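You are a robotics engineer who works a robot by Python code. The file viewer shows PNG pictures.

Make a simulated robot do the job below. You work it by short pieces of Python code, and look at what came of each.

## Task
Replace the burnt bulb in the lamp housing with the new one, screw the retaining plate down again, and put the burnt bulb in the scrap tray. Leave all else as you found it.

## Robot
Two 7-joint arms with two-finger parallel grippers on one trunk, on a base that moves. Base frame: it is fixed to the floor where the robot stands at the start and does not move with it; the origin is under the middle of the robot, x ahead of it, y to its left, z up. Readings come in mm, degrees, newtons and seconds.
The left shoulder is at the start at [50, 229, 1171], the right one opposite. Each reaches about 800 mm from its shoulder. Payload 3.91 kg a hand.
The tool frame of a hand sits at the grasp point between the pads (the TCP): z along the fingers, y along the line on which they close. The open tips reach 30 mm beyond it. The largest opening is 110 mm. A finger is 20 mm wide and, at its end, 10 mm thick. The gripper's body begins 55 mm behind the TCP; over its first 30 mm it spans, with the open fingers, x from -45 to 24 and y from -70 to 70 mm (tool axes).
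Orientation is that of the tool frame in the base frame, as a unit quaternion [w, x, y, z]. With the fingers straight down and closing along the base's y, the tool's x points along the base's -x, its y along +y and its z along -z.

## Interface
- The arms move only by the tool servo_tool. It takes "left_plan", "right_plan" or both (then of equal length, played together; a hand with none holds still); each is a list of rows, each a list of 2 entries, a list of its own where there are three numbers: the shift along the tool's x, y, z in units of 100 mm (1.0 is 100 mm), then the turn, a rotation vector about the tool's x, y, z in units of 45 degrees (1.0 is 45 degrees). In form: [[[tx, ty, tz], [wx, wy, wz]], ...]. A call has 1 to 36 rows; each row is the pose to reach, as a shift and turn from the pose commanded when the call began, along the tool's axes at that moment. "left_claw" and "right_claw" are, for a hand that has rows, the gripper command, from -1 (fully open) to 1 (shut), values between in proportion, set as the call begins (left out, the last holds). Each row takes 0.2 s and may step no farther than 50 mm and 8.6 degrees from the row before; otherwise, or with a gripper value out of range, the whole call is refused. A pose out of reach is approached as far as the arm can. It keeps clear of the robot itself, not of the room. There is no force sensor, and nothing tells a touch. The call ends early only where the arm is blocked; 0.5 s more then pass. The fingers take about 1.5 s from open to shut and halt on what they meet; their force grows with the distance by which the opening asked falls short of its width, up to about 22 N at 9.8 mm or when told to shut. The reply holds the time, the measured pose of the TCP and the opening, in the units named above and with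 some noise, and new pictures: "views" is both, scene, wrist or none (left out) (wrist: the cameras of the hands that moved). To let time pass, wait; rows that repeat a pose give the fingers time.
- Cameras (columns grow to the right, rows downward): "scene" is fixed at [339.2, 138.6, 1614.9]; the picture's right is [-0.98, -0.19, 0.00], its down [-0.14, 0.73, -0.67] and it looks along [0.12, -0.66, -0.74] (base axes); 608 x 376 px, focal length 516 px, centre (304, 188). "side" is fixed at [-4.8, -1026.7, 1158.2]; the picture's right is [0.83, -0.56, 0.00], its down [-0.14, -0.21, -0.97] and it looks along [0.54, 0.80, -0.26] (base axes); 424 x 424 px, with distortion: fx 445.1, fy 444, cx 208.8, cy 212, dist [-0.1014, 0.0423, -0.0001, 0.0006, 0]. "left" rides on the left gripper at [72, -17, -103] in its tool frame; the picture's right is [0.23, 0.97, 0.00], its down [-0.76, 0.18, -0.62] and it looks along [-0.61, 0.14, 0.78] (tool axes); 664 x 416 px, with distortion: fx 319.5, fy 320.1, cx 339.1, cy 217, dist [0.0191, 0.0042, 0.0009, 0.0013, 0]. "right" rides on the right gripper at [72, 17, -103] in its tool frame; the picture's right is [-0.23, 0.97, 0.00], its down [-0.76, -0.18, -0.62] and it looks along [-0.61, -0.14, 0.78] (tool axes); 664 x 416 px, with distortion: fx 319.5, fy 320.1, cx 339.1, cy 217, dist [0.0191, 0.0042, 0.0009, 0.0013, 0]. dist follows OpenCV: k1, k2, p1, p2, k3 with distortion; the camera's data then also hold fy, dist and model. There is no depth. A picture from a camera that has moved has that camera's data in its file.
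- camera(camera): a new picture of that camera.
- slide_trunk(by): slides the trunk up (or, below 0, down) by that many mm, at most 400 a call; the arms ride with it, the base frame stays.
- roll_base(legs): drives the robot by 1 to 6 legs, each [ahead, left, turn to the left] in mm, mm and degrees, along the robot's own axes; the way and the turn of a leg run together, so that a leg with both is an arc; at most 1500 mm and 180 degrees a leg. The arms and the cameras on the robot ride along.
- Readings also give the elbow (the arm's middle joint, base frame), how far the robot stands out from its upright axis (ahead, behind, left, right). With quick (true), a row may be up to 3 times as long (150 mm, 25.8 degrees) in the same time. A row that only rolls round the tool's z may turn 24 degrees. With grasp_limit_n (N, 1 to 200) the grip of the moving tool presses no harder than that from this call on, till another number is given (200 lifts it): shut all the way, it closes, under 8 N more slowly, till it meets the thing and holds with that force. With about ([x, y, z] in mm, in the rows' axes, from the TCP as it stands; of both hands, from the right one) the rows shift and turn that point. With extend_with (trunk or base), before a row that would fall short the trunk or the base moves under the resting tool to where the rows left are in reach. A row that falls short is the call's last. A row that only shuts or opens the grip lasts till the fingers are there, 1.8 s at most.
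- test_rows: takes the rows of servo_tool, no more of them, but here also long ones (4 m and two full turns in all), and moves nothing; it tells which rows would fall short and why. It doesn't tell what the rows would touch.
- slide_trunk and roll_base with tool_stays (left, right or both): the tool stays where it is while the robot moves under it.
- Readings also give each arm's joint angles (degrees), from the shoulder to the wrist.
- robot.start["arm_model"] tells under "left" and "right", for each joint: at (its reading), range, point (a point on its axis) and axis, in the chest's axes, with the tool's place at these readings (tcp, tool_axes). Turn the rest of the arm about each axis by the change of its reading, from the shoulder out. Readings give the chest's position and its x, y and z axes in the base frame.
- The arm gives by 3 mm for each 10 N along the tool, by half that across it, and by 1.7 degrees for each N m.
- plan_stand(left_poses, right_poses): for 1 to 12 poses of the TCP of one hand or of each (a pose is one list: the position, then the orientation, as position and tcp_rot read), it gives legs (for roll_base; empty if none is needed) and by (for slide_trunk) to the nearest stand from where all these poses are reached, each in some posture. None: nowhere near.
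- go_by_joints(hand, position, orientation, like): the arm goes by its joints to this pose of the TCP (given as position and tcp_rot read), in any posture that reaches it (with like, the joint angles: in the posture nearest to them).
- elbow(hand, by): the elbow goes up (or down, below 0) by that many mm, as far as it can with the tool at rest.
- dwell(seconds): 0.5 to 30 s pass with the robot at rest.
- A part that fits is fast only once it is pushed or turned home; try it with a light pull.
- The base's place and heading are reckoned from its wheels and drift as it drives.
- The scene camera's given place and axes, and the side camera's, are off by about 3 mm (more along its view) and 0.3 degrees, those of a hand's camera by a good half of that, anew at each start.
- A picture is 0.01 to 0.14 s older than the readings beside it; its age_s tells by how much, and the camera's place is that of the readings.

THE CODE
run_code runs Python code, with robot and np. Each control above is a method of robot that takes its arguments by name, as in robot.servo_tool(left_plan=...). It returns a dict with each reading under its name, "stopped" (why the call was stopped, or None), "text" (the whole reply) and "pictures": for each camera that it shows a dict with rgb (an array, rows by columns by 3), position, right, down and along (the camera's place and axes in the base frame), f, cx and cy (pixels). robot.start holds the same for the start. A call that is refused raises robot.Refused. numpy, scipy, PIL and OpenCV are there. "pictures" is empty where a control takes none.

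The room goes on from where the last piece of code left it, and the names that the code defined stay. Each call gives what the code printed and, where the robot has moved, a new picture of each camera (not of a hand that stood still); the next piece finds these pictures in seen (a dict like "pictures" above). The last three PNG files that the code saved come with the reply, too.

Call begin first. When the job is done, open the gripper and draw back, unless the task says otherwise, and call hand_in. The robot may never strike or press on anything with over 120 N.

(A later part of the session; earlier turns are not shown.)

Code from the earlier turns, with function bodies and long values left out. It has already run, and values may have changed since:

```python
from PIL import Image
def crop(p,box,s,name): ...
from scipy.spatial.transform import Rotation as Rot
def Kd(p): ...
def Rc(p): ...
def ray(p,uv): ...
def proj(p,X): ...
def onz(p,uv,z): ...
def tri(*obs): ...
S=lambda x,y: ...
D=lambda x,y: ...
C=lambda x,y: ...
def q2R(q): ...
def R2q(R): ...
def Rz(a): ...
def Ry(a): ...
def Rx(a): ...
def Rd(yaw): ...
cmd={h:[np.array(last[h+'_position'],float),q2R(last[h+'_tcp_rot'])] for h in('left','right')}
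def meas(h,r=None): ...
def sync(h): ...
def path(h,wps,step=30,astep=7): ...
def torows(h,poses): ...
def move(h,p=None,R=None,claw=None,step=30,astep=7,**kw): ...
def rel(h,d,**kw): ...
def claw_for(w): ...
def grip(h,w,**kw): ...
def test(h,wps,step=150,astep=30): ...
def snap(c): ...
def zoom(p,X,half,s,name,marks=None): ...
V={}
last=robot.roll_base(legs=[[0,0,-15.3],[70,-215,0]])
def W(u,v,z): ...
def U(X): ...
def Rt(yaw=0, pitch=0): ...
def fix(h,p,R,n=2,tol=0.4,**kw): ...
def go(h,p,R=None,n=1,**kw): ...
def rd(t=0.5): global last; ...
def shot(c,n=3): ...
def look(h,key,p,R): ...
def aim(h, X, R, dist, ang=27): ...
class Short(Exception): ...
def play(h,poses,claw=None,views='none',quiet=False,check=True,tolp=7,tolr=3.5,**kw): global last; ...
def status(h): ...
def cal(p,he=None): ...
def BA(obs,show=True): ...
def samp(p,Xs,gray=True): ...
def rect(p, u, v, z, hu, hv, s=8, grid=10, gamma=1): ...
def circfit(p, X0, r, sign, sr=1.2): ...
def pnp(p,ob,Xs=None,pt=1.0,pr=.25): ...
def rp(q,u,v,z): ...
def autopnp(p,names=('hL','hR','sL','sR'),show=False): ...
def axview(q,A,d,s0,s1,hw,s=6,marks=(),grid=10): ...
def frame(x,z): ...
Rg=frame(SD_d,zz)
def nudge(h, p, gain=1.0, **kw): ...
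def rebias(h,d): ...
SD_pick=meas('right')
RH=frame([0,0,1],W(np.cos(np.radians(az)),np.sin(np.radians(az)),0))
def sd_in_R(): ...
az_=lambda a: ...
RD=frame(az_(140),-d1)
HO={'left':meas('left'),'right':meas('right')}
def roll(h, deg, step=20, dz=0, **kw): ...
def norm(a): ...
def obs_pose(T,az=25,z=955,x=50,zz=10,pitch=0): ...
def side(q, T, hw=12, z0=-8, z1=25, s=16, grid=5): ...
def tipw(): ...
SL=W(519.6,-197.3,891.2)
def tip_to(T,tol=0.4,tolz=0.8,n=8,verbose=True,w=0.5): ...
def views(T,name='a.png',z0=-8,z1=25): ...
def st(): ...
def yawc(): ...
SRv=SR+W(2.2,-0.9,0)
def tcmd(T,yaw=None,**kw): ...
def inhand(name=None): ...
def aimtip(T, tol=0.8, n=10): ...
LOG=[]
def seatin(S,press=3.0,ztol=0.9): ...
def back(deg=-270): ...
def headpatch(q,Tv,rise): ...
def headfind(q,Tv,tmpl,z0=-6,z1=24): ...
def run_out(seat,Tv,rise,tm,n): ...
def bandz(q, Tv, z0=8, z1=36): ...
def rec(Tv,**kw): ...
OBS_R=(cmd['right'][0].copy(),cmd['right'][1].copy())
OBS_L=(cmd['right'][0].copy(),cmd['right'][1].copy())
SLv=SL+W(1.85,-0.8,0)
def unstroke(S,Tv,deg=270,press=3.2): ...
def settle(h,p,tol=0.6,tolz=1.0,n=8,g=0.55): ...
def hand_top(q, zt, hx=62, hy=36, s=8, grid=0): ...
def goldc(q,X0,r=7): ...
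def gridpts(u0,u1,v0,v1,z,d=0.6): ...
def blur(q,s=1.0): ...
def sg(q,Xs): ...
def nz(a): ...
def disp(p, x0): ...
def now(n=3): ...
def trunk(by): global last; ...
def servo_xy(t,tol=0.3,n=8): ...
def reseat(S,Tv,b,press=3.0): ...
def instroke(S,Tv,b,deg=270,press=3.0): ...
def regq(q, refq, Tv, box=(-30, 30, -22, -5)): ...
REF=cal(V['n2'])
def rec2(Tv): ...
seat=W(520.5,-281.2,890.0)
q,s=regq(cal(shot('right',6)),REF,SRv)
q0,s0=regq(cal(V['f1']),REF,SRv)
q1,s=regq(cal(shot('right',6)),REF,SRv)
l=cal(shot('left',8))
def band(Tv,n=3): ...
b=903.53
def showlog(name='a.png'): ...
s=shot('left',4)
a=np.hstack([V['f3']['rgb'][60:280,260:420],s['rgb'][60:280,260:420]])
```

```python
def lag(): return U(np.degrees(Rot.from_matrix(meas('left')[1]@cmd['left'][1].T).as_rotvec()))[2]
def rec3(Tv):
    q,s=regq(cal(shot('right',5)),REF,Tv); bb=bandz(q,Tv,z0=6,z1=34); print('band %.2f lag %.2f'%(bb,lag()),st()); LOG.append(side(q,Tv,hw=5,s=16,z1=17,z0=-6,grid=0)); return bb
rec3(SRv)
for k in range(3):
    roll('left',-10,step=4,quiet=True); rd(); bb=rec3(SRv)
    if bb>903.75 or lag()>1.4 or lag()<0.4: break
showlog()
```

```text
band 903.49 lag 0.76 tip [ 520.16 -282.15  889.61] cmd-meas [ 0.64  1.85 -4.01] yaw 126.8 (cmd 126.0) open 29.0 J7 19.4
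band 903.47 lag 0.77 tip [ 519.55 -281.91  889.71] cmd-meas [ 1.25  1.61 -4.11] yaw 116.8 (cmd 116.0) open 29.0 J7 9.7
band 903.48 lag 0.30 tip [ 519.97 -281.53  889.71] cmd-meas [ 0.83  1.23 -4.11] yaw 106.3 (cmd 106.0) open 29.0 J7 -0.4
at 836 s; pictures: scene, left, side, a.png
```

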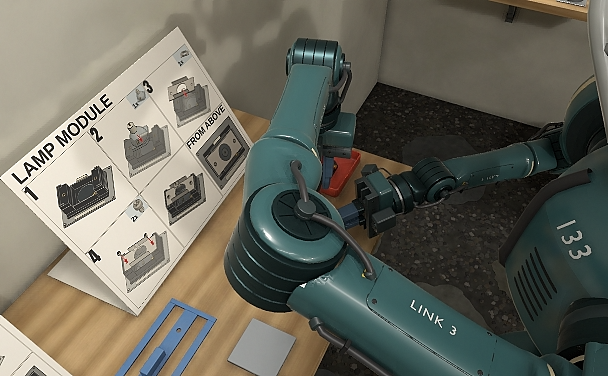

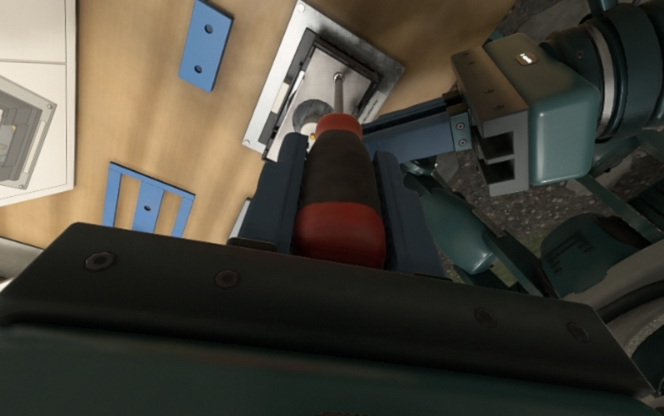

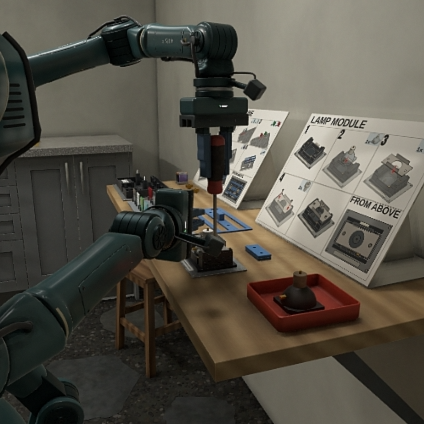

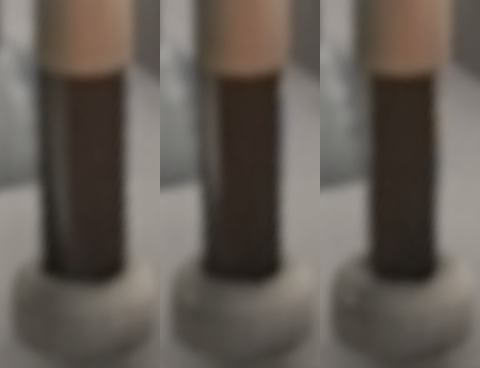

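```python
tcmd(seat+[0,0,12],step=3); rd(); print('free lag',lag())
roll('left',-160,step=20,quiet=True); tcmd(seat+W(12,-12,12),step=8); rd()
q2,s=regq(cal(shot('right',6)),REF,SRv)
l2=cal(shot('left',8))
Image.fromarray(np.vstack([np.hstack([side(x,SRv,hw=8,z0=-8,z1=8,s=26),norm(rect(y,520,-281.5,891.5,8,8,26,grid=0))]) for x,y in((q1,l),(q2,l2))])).save('a.png')
```

```text
free lag -0.2711585617194276
at 842 s; pictures: scene, left, side, a.png
```

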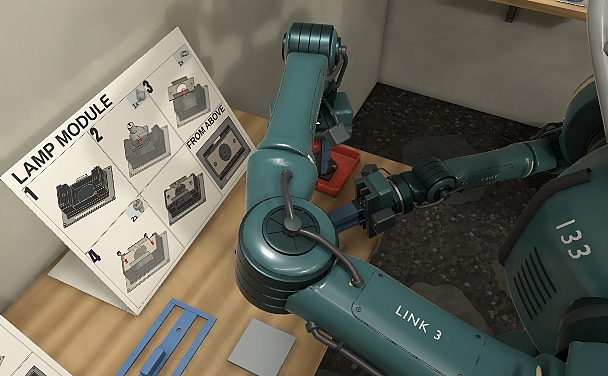

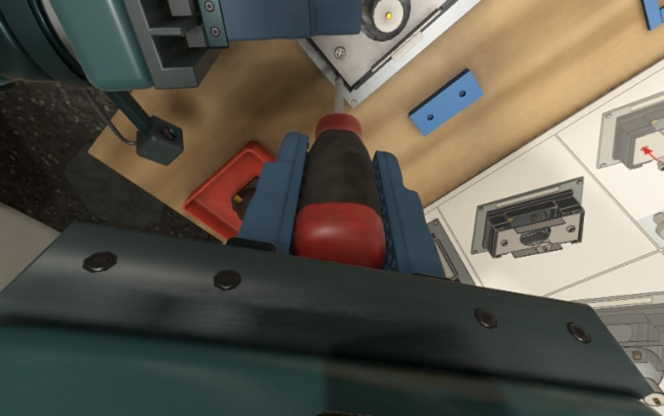

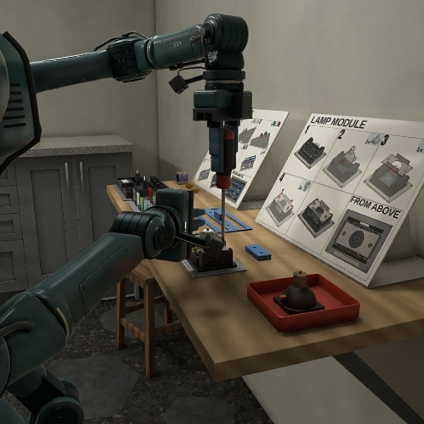

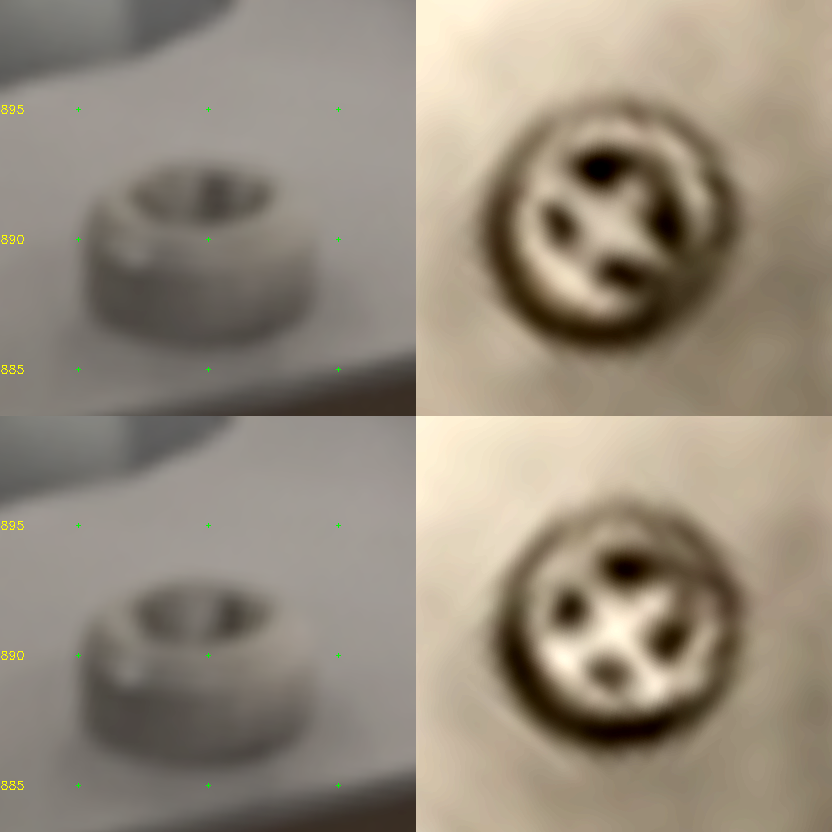

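```python
tcmd(seat+[0,0,10],step=6); roll('left',-20+90,step=20,quiet=True) if False else None
roll('left',(16-90+360 if False else 16)-yawc(),step=20,quiet=True); print(st())
b=903.5; print(reseat(seat,SRv,b,5.0))
DATA=[]
def meas3(Tv,tot):
    q,s=regq(cal(shot('right',4)),REF,Tv); bb=bandz(q,Tv,z0=6,z1=34); DATA.append((tot,bb,lag())); print('%5.0f band %.2f lag %.2f'%DATA[-1]); return bb
tot=0; meas3(SRv,0)
for a in [5]*4+[10]*4+[15]*12:
    roll('left',a,step=5,quiet=True); rd(); tot+=a; bb=meas3(SRv,tot)
    if bb>903.75: break
```

```text
tip [ 520.64 -280.22  899.9 ] cmd-meas [ 0.16 -0.08  0.9 ] yaw 15.8 (cmd 16.0) open 29.0 J7 -89.7
903.7200049407755
    0 band 903.72 lag -0.08
    5 band 903.53 lag -0.38
   10 band 903.50 lag -0.33
   15 band 903.47 lag -0.94
   20 band 903.52 lag -0.72
   30 band 903.52 lag -0.73
   40 band 903.47 lag -0.40
   50 band 903.54 lag -0.54
   60 band 903.57 lag -0.59
   75 band 903.55 lag -0.38
   90 band 903.57 lag -0.35
  105 band 903.54 lag -0.31
  120 band 903.52 lag -0.33
  135 band 903.47 lag -0.56
  150 band 903.53 lag -0.29
  165 band 903.55 lag -0.48
  180 band 903.55 lag -0.31
  195 band 903.60 lag -0.37
  210 band 903.59 lag -0.26
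  225 band 903.60 lag -0.20
  240 band 903.59 lag 0.08
at 874 s; pictures: scene, left, side
```

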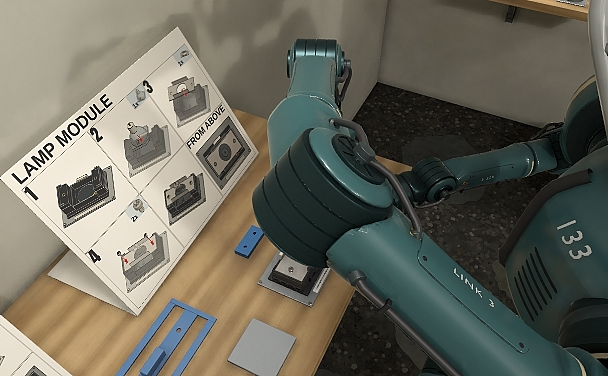

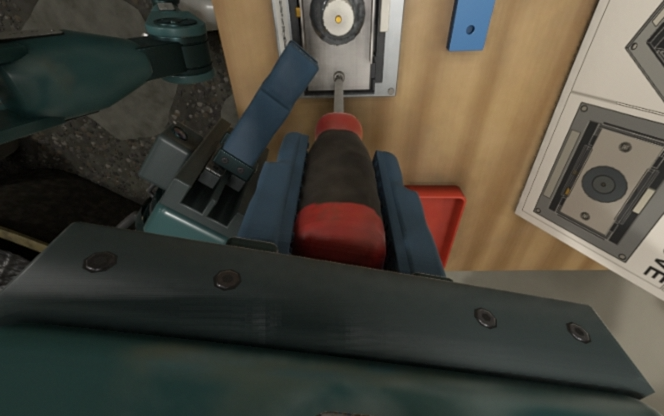

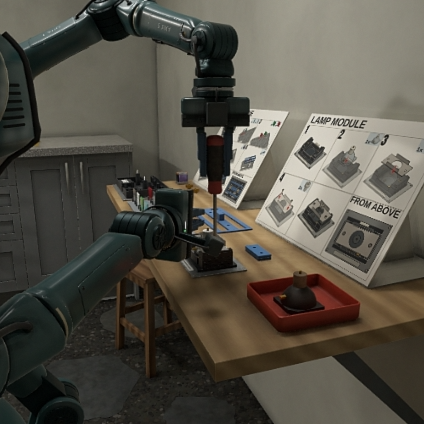

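```python
DATA=[]; tot=0
for a in [60,60,30,30,15,15,15,15]:
    roll('left',-a,step=6,quiet=True); rd(); tot+=a; bb=meas3(SRv,tot)
print(st())
roll('left',2,quiet=True); tcmd(seat+[0,0,12],step=3); rd(); print('free lag',lag())
q3,s=regq(cal(shot('right',6)),REF,SRv)
Image.fromarray(np.hstack([side(x,SRv,hw=8,z0=-8,z1=8,s=26) for x in(q0,q3)])).save('a.png')
tcmd(seat+[0,0,50],step=10)
```

```text
60 band 903.58 lag 0.03
  120 band 903.60 lag -0.08
  150 band 903.54 lag -0.03
  180 band 903.54 lag 0.18
  195 band 903.54 lag 0.52
  210 band 903.54 lag 0.32
  225 band 903.48 lag 0.44
  240 band 903.44 lag 0.26
tip [ 521.44 -281.4   889.5 ] cmd-meas [-0.64  1.1  -3.7 ] yaw 16.3 (cmd 16.0) open 29.0 J7 -88.9
free lag -0.36485825388946436
at 894 s; pictures: scene, left, side, a.png
```

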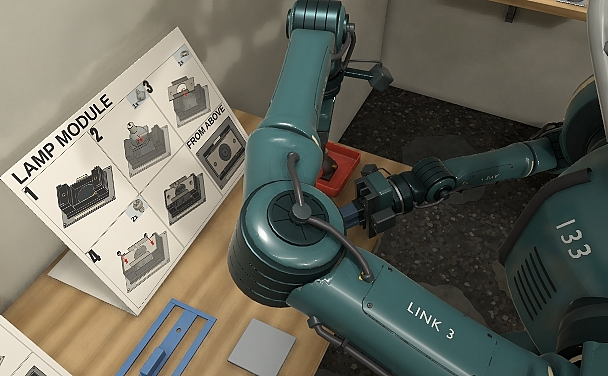

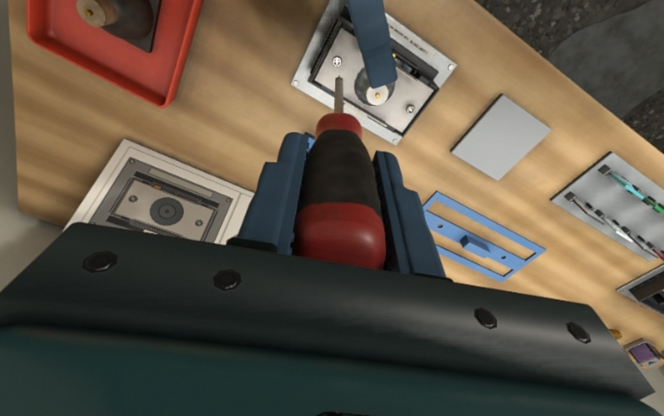

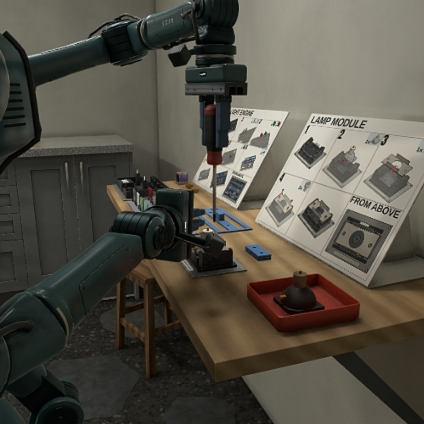

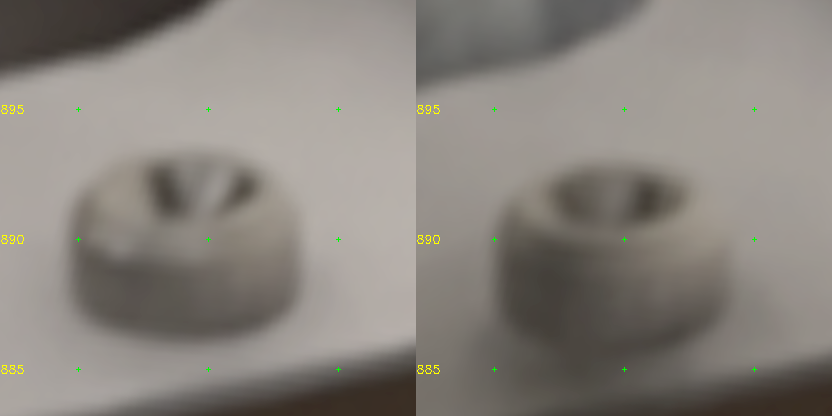

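```python
tcmd(SL+W(40,10,55)); roll('left',240-16-2,step=20,quiet=True)
move('right',OBS_L[0],OBS_L[1],step=15); rd(1)
V['q0']=shot('right',6); REF=cal(V['q0'])
seat=W(520.5,-197.0,894.0)
tcmd(seat+[0,0,50],240); tcmd(seat+[0,0,6],step=8); rd(); print(st())
im=views(SLv,None,z1=30)
g0,s=regq(cal(V['g0']),REF,SLv); print(s)
Image.fromarray(np.hstack([side(g0,SLv,z1=30,hw=8),side(REF,SLv,z1=30,hw=8),im])).save('a.png')
```

```text
right uvz [ 482.44 -189.7   947.  ] err [ 0.48 -0.59 -3.  ] rerr [ 0.01 -0.13 -0.05] open 8.5 J [0.7, 17.4, -34.9, 122.0, -150.1, 30.4, 76.6] t 900.1
tip [ 519.27 -195.51  899.6 ] cmd-meas [ 1.53 -0.59  1.2 ] yaw -120.4 (cmd -120.0) open 29.0 J7 125.0
(np.float32(-0.19943275), np.float32(1.0629772), 0.9075081968280025)
at 904 s; pictures: scene, right, left, side, a.png
```

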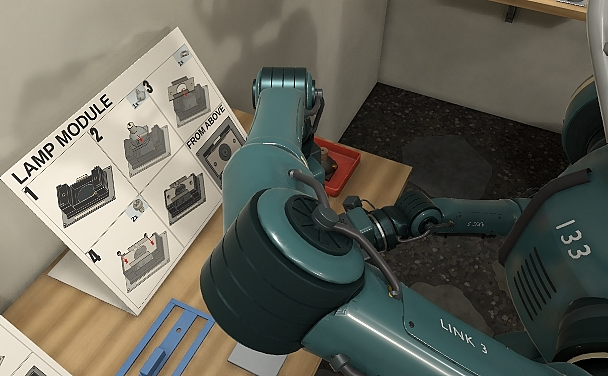

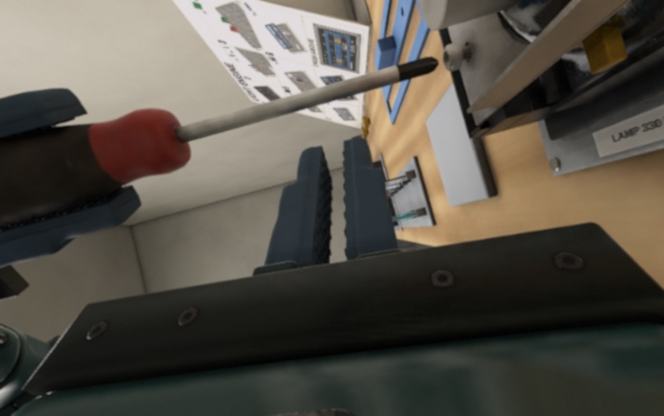

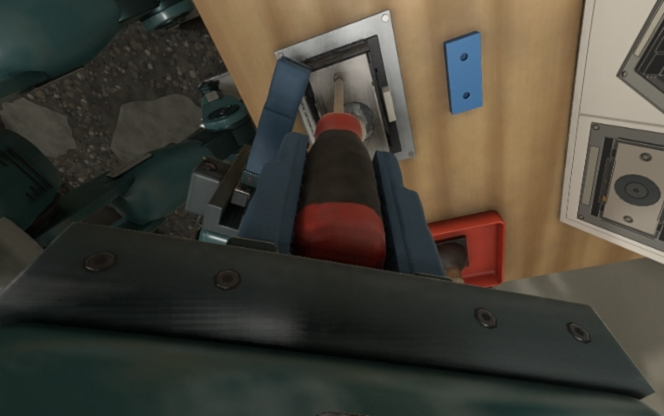

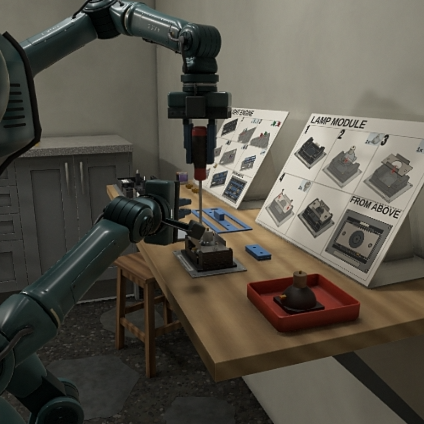

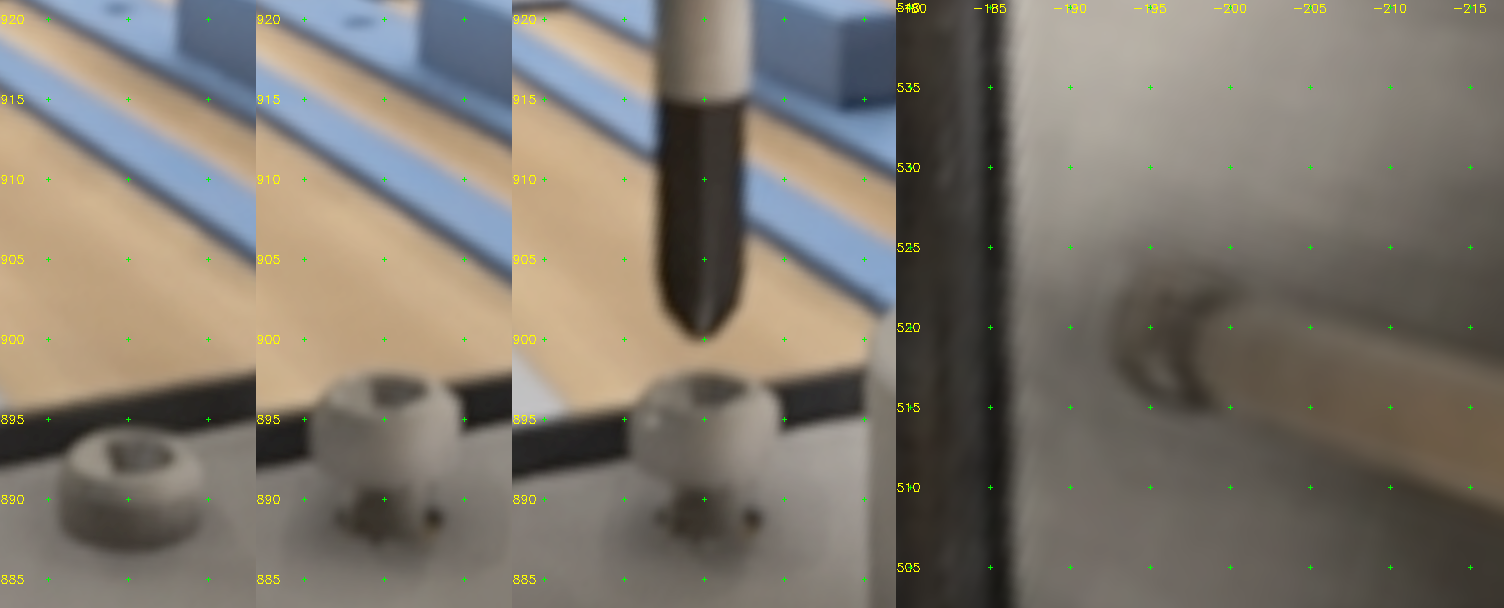

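```python
for z in(3,0,-3):
    tcmd(seat+[0,0,z],step=3,check=False); rd(); rec2(SLv)
for k in range(3):
    roll('left',-90,step=10,dz=-0.2,quiet=True); rd(); rec2(SLv)
showlog()
```

```text
band 911.83 [0.02 0.06 0.99] tip [ 520.4  -196.24  895.4 ] cmd-meas [0.4  0.14 2.4 ] yaw -120.4 (cmd -120.0) open 29.0 J7 125.1
band 910.55 [-0.    0.07  0.99] tip [ 519.54 -198.39  896.01] cmd-meas [ 1.26  2.29 -1.21] yaw -120.4 (cmd -120.0) open 29.0 J7 125.1
band 908.74 [-0.24  0.02  0.98] tip [ 520.27 -198.43  893.71] cmd-meas [ 0.53  2.33 -1.91] yaw -120.4 (cmd -120.0) open 29.0 J7 125.0
band 908.52 [-0.29  0.04  0.98] tip [ 520.63 -197.3   894.8 ] cmd-meas [ 0.17  1.2  -3.2 ] yaw 149.8 (cmd 150.0) open 29.0 J7 40.0
band 908.35 [-0.33  0.08  0.97] tip [ 519.77 -197.89  893.5 ] cmd-meas [ 1.03  1.79 -2.1 ] yaw 59.9 (cmd 60.0) open 29.0 J7 -48.1
band 908.17 [-0.1   0.05  0.99] tip [ 519.89 -198.71  893.31] cmd-meas [ 0.91  2.61 -2.11] yaw -30.3 (cmd -30.0) open 29.0 J7 -137.1
at 915 s; pictures: scene, left, side, a.png
```

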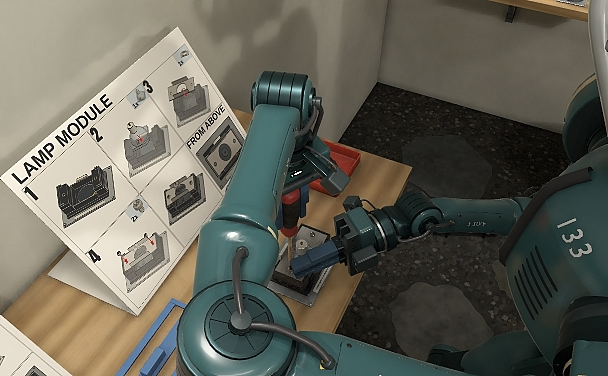

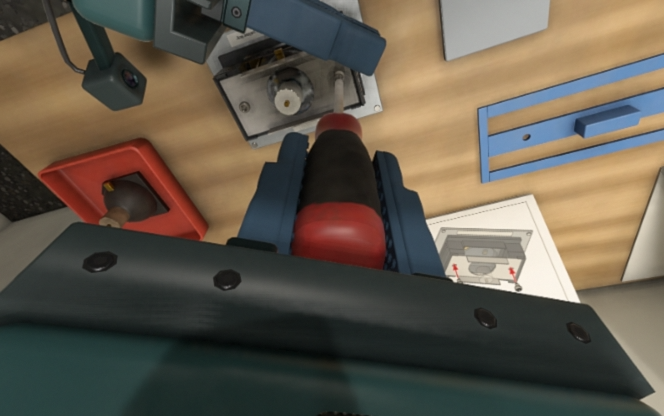

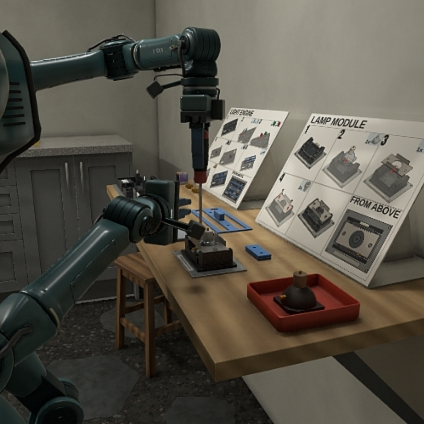

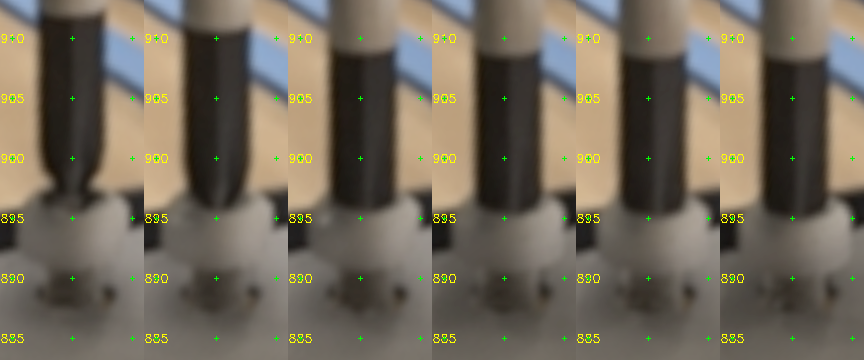

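```python
def instroke(S,Tv,b,deg=270,press=3.0):
    tcmd(S+[0,0,8.5],step=4); roll('left',270,step=22.5,quiet=True)
    b0=reseat(S,Tv,b,press)
    roll('left',-deg,step=12,dz=-0.8*deg/360,quiet=True); rd()
    q=regq(cal(shot('right',3)),REF,Tv)[0]; b1=bandz(q,Tv,z0=6,z1=34); LOG.append(side(q,Tv,hw=7,s=12,z1=30))
    print('band %.2f -> %.2f lag %.2f'%(b0,b1,lag()),st())
    return S+[0,0,b1-b],b1
seat=W(520.3,-197.5,893.5); b=908.17
for i in range(5):
    bo=b; seat,b=instroke(seat,SLv,b)
    if bo-b<0.4: break
showlog()
```

```text
band 908.18 -> 907.45 lag -0.18 tip [ 519.97 -197.55  892.5 ] cmd-meas [ 0.63  0.95 -1.8 ] yaw -30.2 (cmd -30.0) open 29.0 J7 -136.9
band 907.48 -> 906.84 lag -0.03 tip [ 520.   -198.32  892.  ] cmd-meas [ 0.6   1.72 -2.02] yaw -30.0 (cmd -30.0) open 29.0 J7 -136.9
not seated: band 910.57 expected 906.84 tip [ 518.78 -195.39  895.6 ] cmd-meas [ 1.82 -1.21 -5.63] yaw -120.3 (cmd -120.0) open 29.0 J7 123.8
band 909.89 tip [ 518.78 -195.39  895.6 ] cmd-meas [ 1.82 -1.21 -5.63] yaw -120.3 (cmd -120.0) open 29.0 J7 123.8
band 906.86 -> 906.32 lag -0.28 tip [ 520.13 -198.62  890.51] cmd-meas [ 0.47  2.02 -1.13] yaw -30.3 (cmd -30.0) open 29.0 J7 -137.3
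band 906.26 -> 905.62 lag -0.03 tip [ 520.65 -198.54  891.1 ] cmd-meas [-0.05  1.94 -2.25] yaw -30.0 (cmd -30.0) open 29.0 J7 -136.7
band 905.63 -> 905.03 lag 0.08 tip [ 519.53 -197.05  890.2 ] cmd-meas [ 1.07  0.45 -2.05] yaw -29.9 (cmd -30.0) open 29.0 J7 -137.1
at 982 s; pictures: scene, left, side, a.png
```

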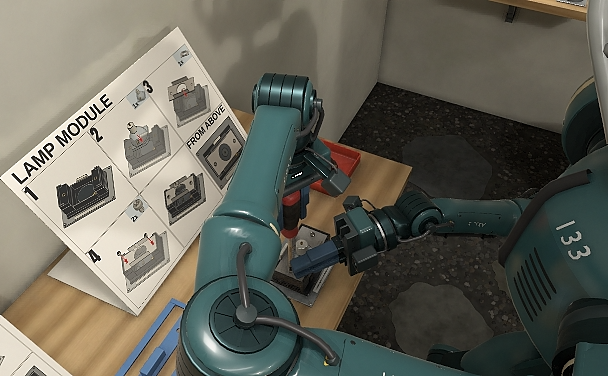

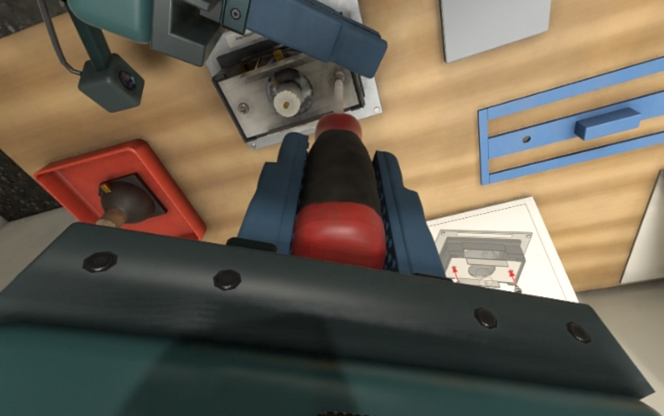

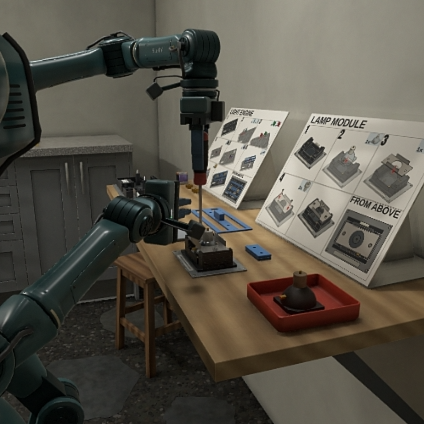

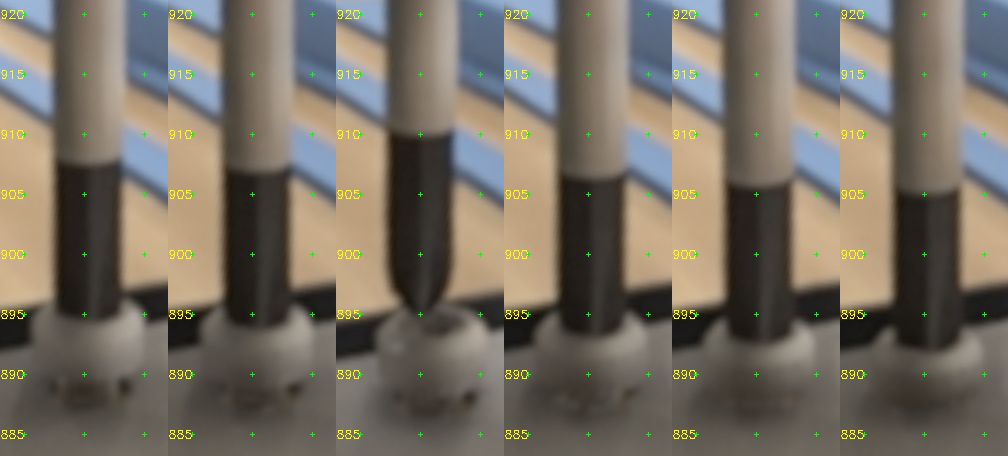

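```python
tcmd(seat+[0,0,8.5],step=4); roll('left',270,step=22.5,quiet=True)
print(reseat(seat,SLv,b,4.5)); tot=1620
for a in [60,60,45,45,30,30]:
    roll('left',-a,step=6,dz=-0.8*a/360*(tot<1800),quiet=True); rd(); tot+=a; bb=meas3(SLv,tot)
seat=seat+[0,0,bb-b]; b=bb
tcmd(seat+[0,0,8.5],step=4); roll('left',270,step=22.5,quiet=True)
print(reseat(seat,SLv,b,5.0))
for a in [30,30,20,20,15,15,10]:
    roll('left',-a,step=5,quiet=True); rd(); tot+=a; bb=meas3(SLv,tot)
    if lag()>0.8: break
print(st())
```

```text
905.0468647825514
 1680 band 904.90 lag -0.17
 1740 band 904.79 lag -0.14
 1785 band 904.67 lag 0.00
 1830 band 904.63 lag 0.06
 1860 band 904.58 lag -0.17
 1890 band 904.57 lag -0.28
904.5944130618756
 1920 band 904.57 lag 0.06
 1950 band 904.55 lag 0.07
 1970 band 904.55 lag 0.34
 1990 band 904.58 lag 0.49
 2005 band 904.55 lag 0.52
 2020 band 904.57 lag 0.51
 2030 band 904.57 lag 0.63
tip [ 520.92 -197.36  890.01] cmd-meas [-0.32  0.76 -4.31] yaw 100.6 (cmd 100.0) open 29.0 J7 -9.2
at 1022 s; pictures: scene, left, side
```

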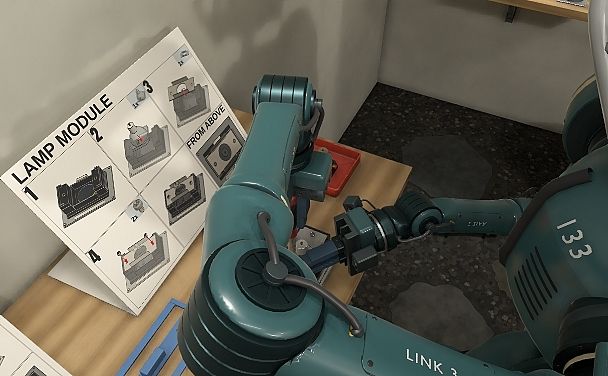

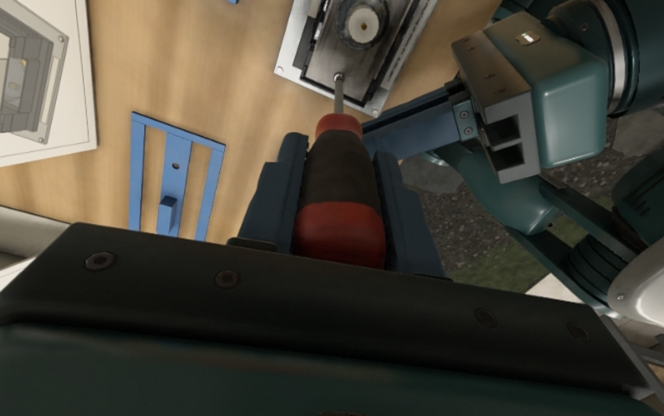

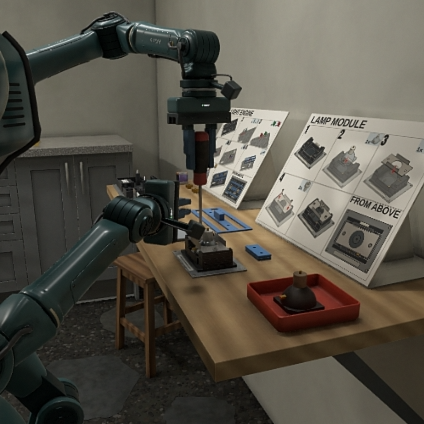

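```python
roll('left',2,quiet=True); tcmd(seat+[0,0,14],step=3); rd(); print('free lag',lag())
tcmd(seat+[0,0,60],step=10); rd()
q3,s=regq(cal(shot('right',6)),REF,SLv)
Image.fromarray(np.hstack([side(x,SLv,hw=10,z0=-8,z1=8,s=26) for x in(g0,q3)])).save('a.png')
move('left',W(570,-100,1160),None,quiet=True); roll('left',-142,step=20,quiet=True); print(st())
move('right',OBS_R[0]+[0,0,30],OBS_R[1],quiet=True)
pr,Rr=HO['right']
move('right',pr-RH[:,2]*60,RH,claw=claw_for(60)); print(U(last['right_elbow']))
pl,Rl=HO['left']
move('left',pl+[0,0,1],RD); rd(); status('left')
```

```text
free lag -0.5646400934295074
tip [ 570.2  -100.73  996.2 ] cmd-meas [-0.2   0.73  1.1 ] yaw -40.2 (cmd -40.0) open 29.0 J7 -164.5
right uvz [ 482.04 -297.58 1057.3 ] err [ 1.14 -1.75 -1.7 ] rerr [-0.34  0.07 -0.03] open 60.5 J [9.3, 48.5, -28.5, 136.4, -142.6, 19.9, 12.0] t 1033.7
[ 179.01 -667.31  973.  ]
left uvz [ 531.06 -232.06 1109.3 ] err [-2.35  1.03 -0.1 ] rerr [ 0.06  0.12 -0.43] open 29.0 J [107.0, 8.5, -90.8, 80.5, -74.7, 94.0, -148.6] t 1035.2
left uvz [ 531.1  -231.84 1109.4 ] err [-2.3   1.25  0.  ] rerr [ 0.06  0.12 -0.43] open 29.0 J [106.9, 8.5, -90.8, 80.5, -74.7, 94.0, -148.7] t 1035.7
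at 1036 s; pictures: scene, right, left, side, a.png
```

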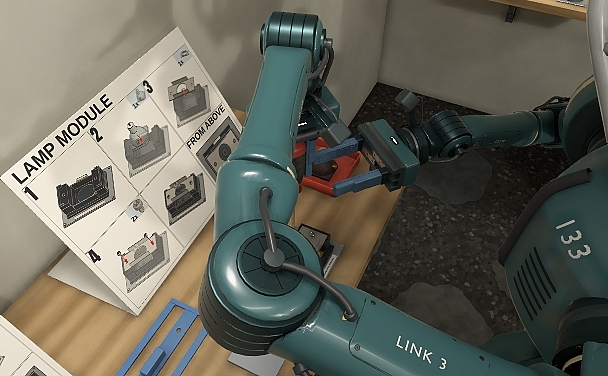

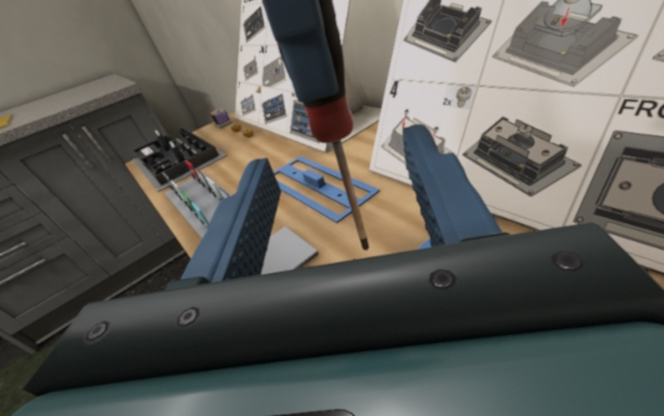

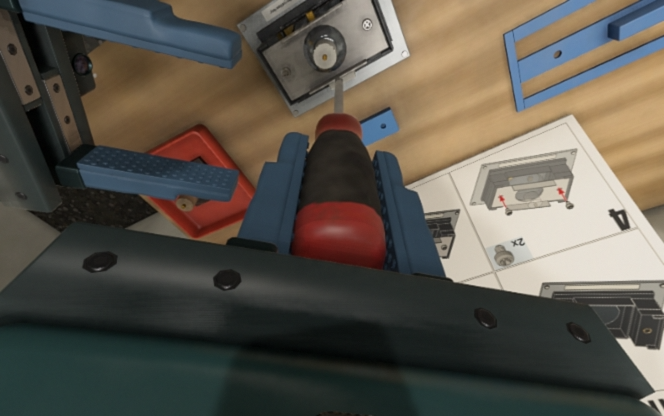

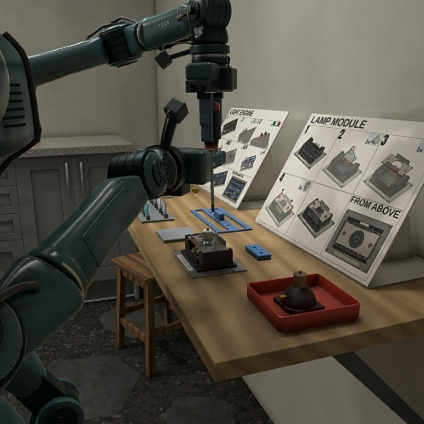

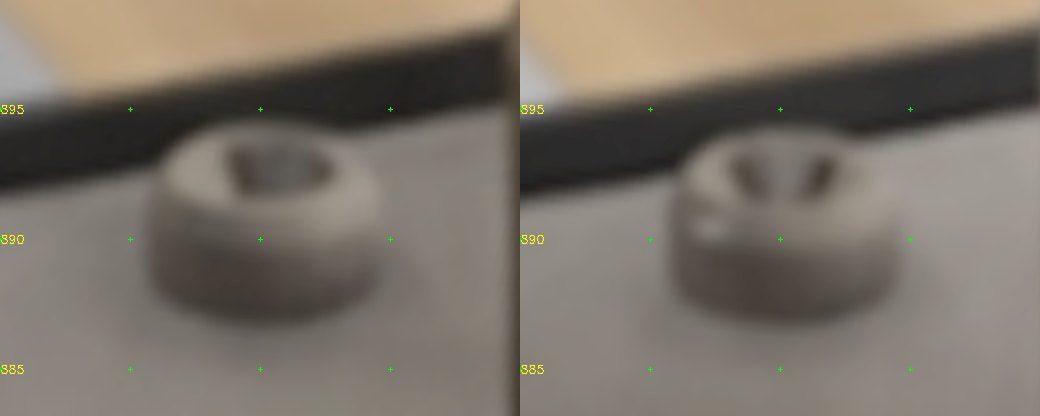

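```python
rel('left',W(1.8,-1.0,-0.5),quiet=True)
move('right',pr+W(0,0.5,1),RH,step=10); rd(); status('left'); print(U(meas('right')[0]-pr),U(meas('left')[0]-pl))
V['s0']=shot('right',3);V['s1']=shot('left',3)
a=np.vstack([np.hstack([V[k]['rgb'][80:280,230:450] for k in ks]) for ks in(('e3','s0'),('e2','s1'))])
Image.fromarray(a).resize((440*3,400*3),Image.BICUBIC).save('a.png')
```

```text
right uvz [ 519.22 -249.31 1060.  ] err [-0.25  0.05  0.  ] rerr [-0.13  0.21 -0.1 ] open 60.5 J [18.8, 35.3, -34.8, 128.5, -145.5, 27.0, 9.4] t 1038.0
left uvz [ 534.37 -232.83 1108.  ] err [-0.83  1.26 -0.9 ] rerr [ 0.06  0.12 -0.43] open 29.0 J [106.7, 8.1, -90.9, 79.5, -74.9, 94.0, -149.4] t 1038.5
[-0.25  0.55  0.7 ] [ 0.97  0.26 -0.4 ]
at 1039 s; pictures: scene, right, left, side, a.png
```

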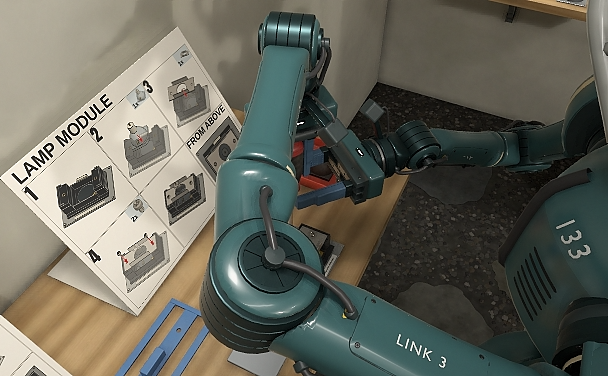

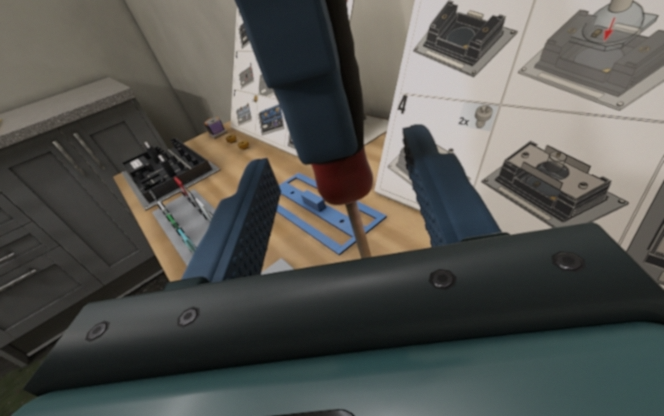

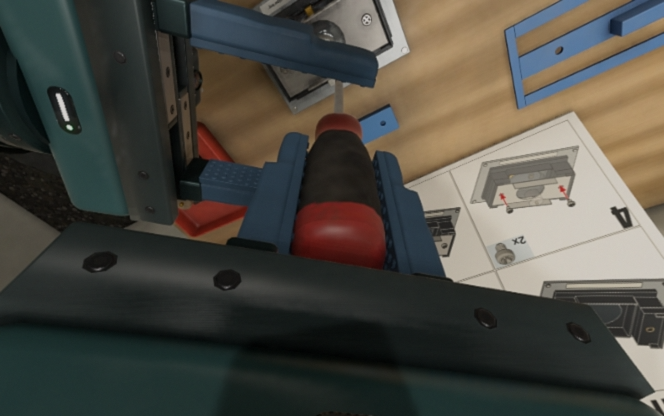

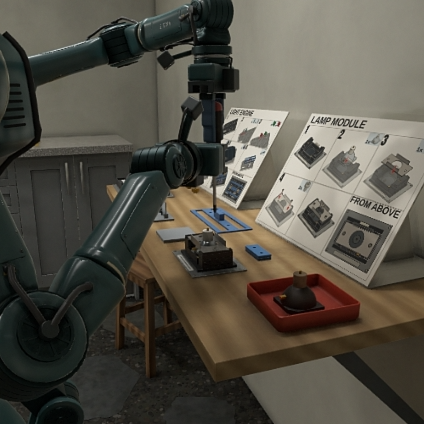

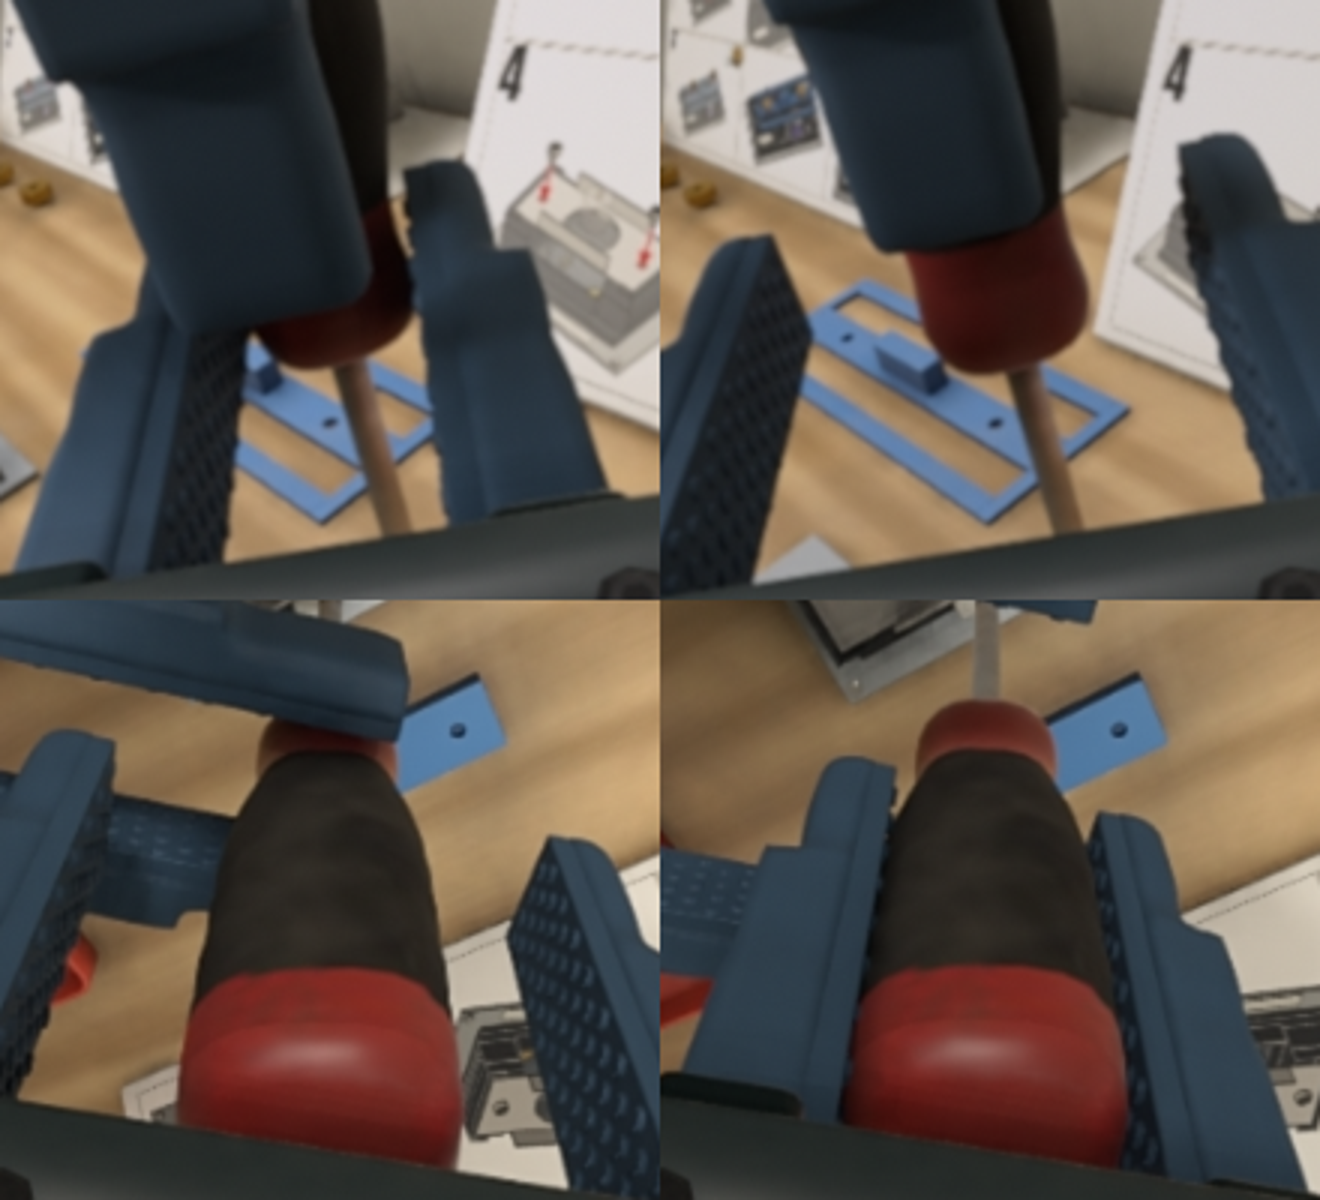

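```python
rel('right',RH@np.array([-0.7,1.9,0.3]),quiet=True); rd()
grip('right',0); rd(); assert 24<last['right_opening']<29
grip('left',64); rd()
rel('left',[0,0,100],step=15,quiet=True); rd(); status('right')
V['s2']=shot('right',3)
move('left',W(470,90,1210),None,quiet=True); move('left',W(440,130,1100),Rt(0),claw=-1)
a=np.hstack([V[k]['rgb'][0:280,200:450] for k in('d4','s2')])
Image.fromarray(a).resize((500*2,280*2),Image.BICUBIC).save('a.png')
```

```text
right uvz [ 521.41 -249.76 1058.  ] err [ 0.29  0.6  -1.3 ] rerr [-0.09 -0.16  0.05] open 26.2 J [18.8, 35.6, -35.0, 128.0, -145.1, 26.0, 8.9] t 1040.7
left uvz [ 533.16 -233.36 1107.8 ] err [-2.04  0.73 -1.1 ] rerr [ 0.04  0.01 -0.43] open 64.2 J [106.8, 8.1, -90.9, 79.7, -74.9, 93.9, -149.2] t 1042.2
right uvz [ 521.65 -249.9  1058.  ] err [ 0.54  0.46 -1.3 ] rerr [-0.02 -0.11 -0.03] open 26.2 J [19.0, 35.6, -34.9, 128.1, -145.1, 26.2, 9.0] t 1045.0
EXTRA {'left hand out of reach, approached as far as the arm can': 'row 12 (row 12: joint 6, 7 at its end (1 is at the shoulder); short by 7.0 mm and 0.0 degrees)'}
left uvz [ 439.86  127.59 1098.2 ] err [-0.14 -2.41 -1.8 ] rerr [ 0.14 -0.21 -0.06] open 110.4 J [106.5, 74.2, -87.6, 116.3, -77.8, 104.2, -137.1] t 1049.6
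at 1050 s; pictures: scene, right, left, side, a.png
```

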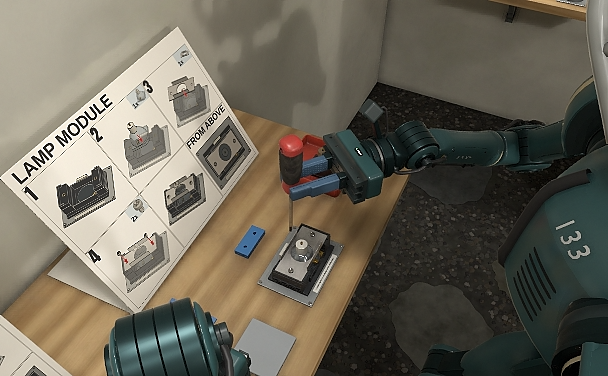

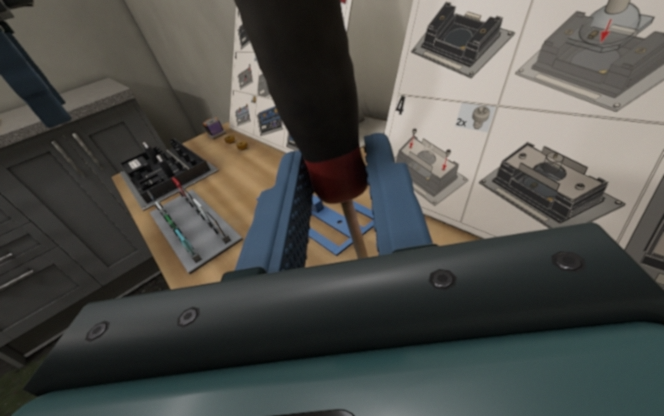

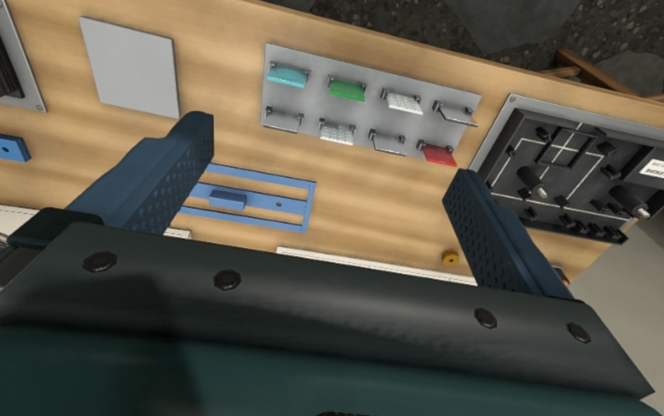

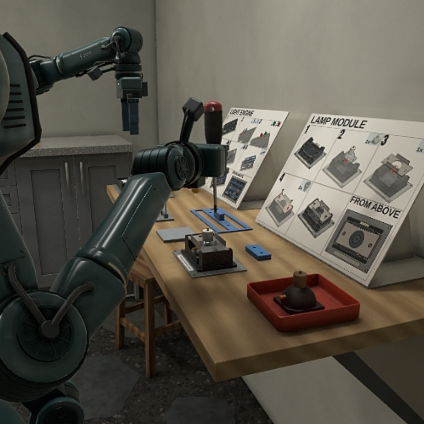

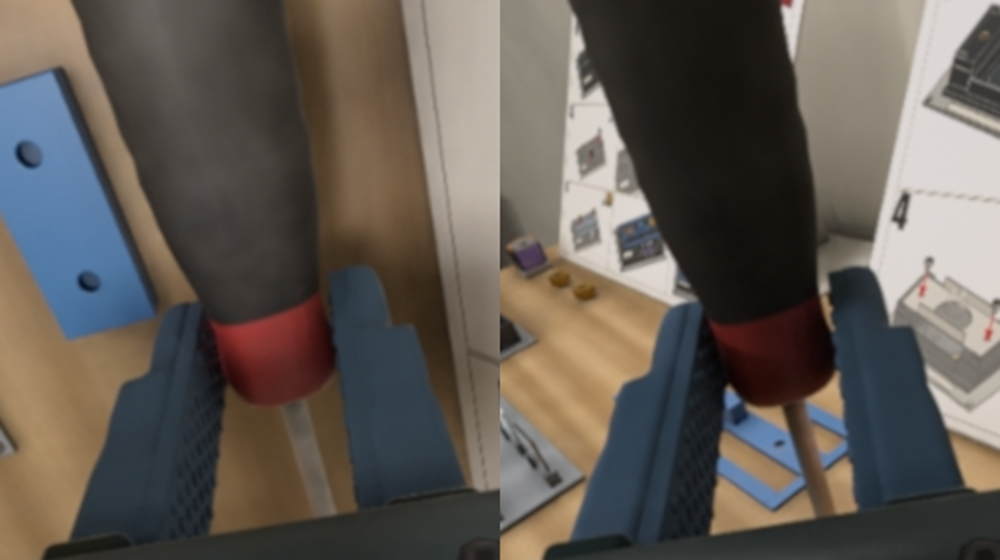

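```python
ps=SD_pick[0]
move('right',W(540,-280,1060),Rg,quiet=True); move('right',W(600,-280,1000),Rg,quiet=True)
move('right',ps+W(-5,0,45),Rg,step=20); move('right',ps+W(-0.5,0,10),Rg,step=8); rd(); status('right')
V['s3']=shot('right',3)
for k in range(7):
    rel('right',[0,0,-2],quiet=True); rd(); e=(meas('right')[0]-cmd['right'][0])[2]; print(U(meas('right')[0]-ps),round(e,1))
    if cmd['right'][0][2]<ps[2]+0.5 and e>0.5: break
    if e>2.5: break
V['s4']=shot('right',3)
Image.fromarray(np.hstack([V[k]['rgb'] for k in('d3','s4')])).save('a.png')
```

```text
right uvz [ 676.98 -267.81  925.  ] err [ 2.12 -0.46 -3.8 ] rerr [-0.27 -0.    0.08] open 26.2 J [79.2, 7.4, -81.2, 48.6, -102.9, 85.5, -47.1] t 1055.6
right uvz [ 679.02 -267.68  892.2 ] err [-0.34 -0.33 -1.6 ] rerr [-0.41 -0.18  0.07] open 26.2 J [76.6, 5.0, -82.3, 43.0, -103.7, 81.9, -49.8] t 1057.3
right uvz [ 679.   -267.99  892.1 ] err [-0.36 -0.65 -1.7 ] rerr [-0.36  0.07  0.08] open 26.2 J [76.6, 5.0, -82.3, 43.0, -103.7, 81.9, -49.8] t 1057.8
[ 0.79 -1.03  6.1 ] -1.9
[ 1.45 -1.16  4.6 ] -1.4
[ 2.  -0.5  3.6] -0.4
[-0.23 -0.68  1.1 ] -0.9
[-0.99 -0.16 -0.1 ] -0.1
[-1.18 -0.21 -0.2 ] 1.8
at 1064 s; pictures: scene, right, side, a.png
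```

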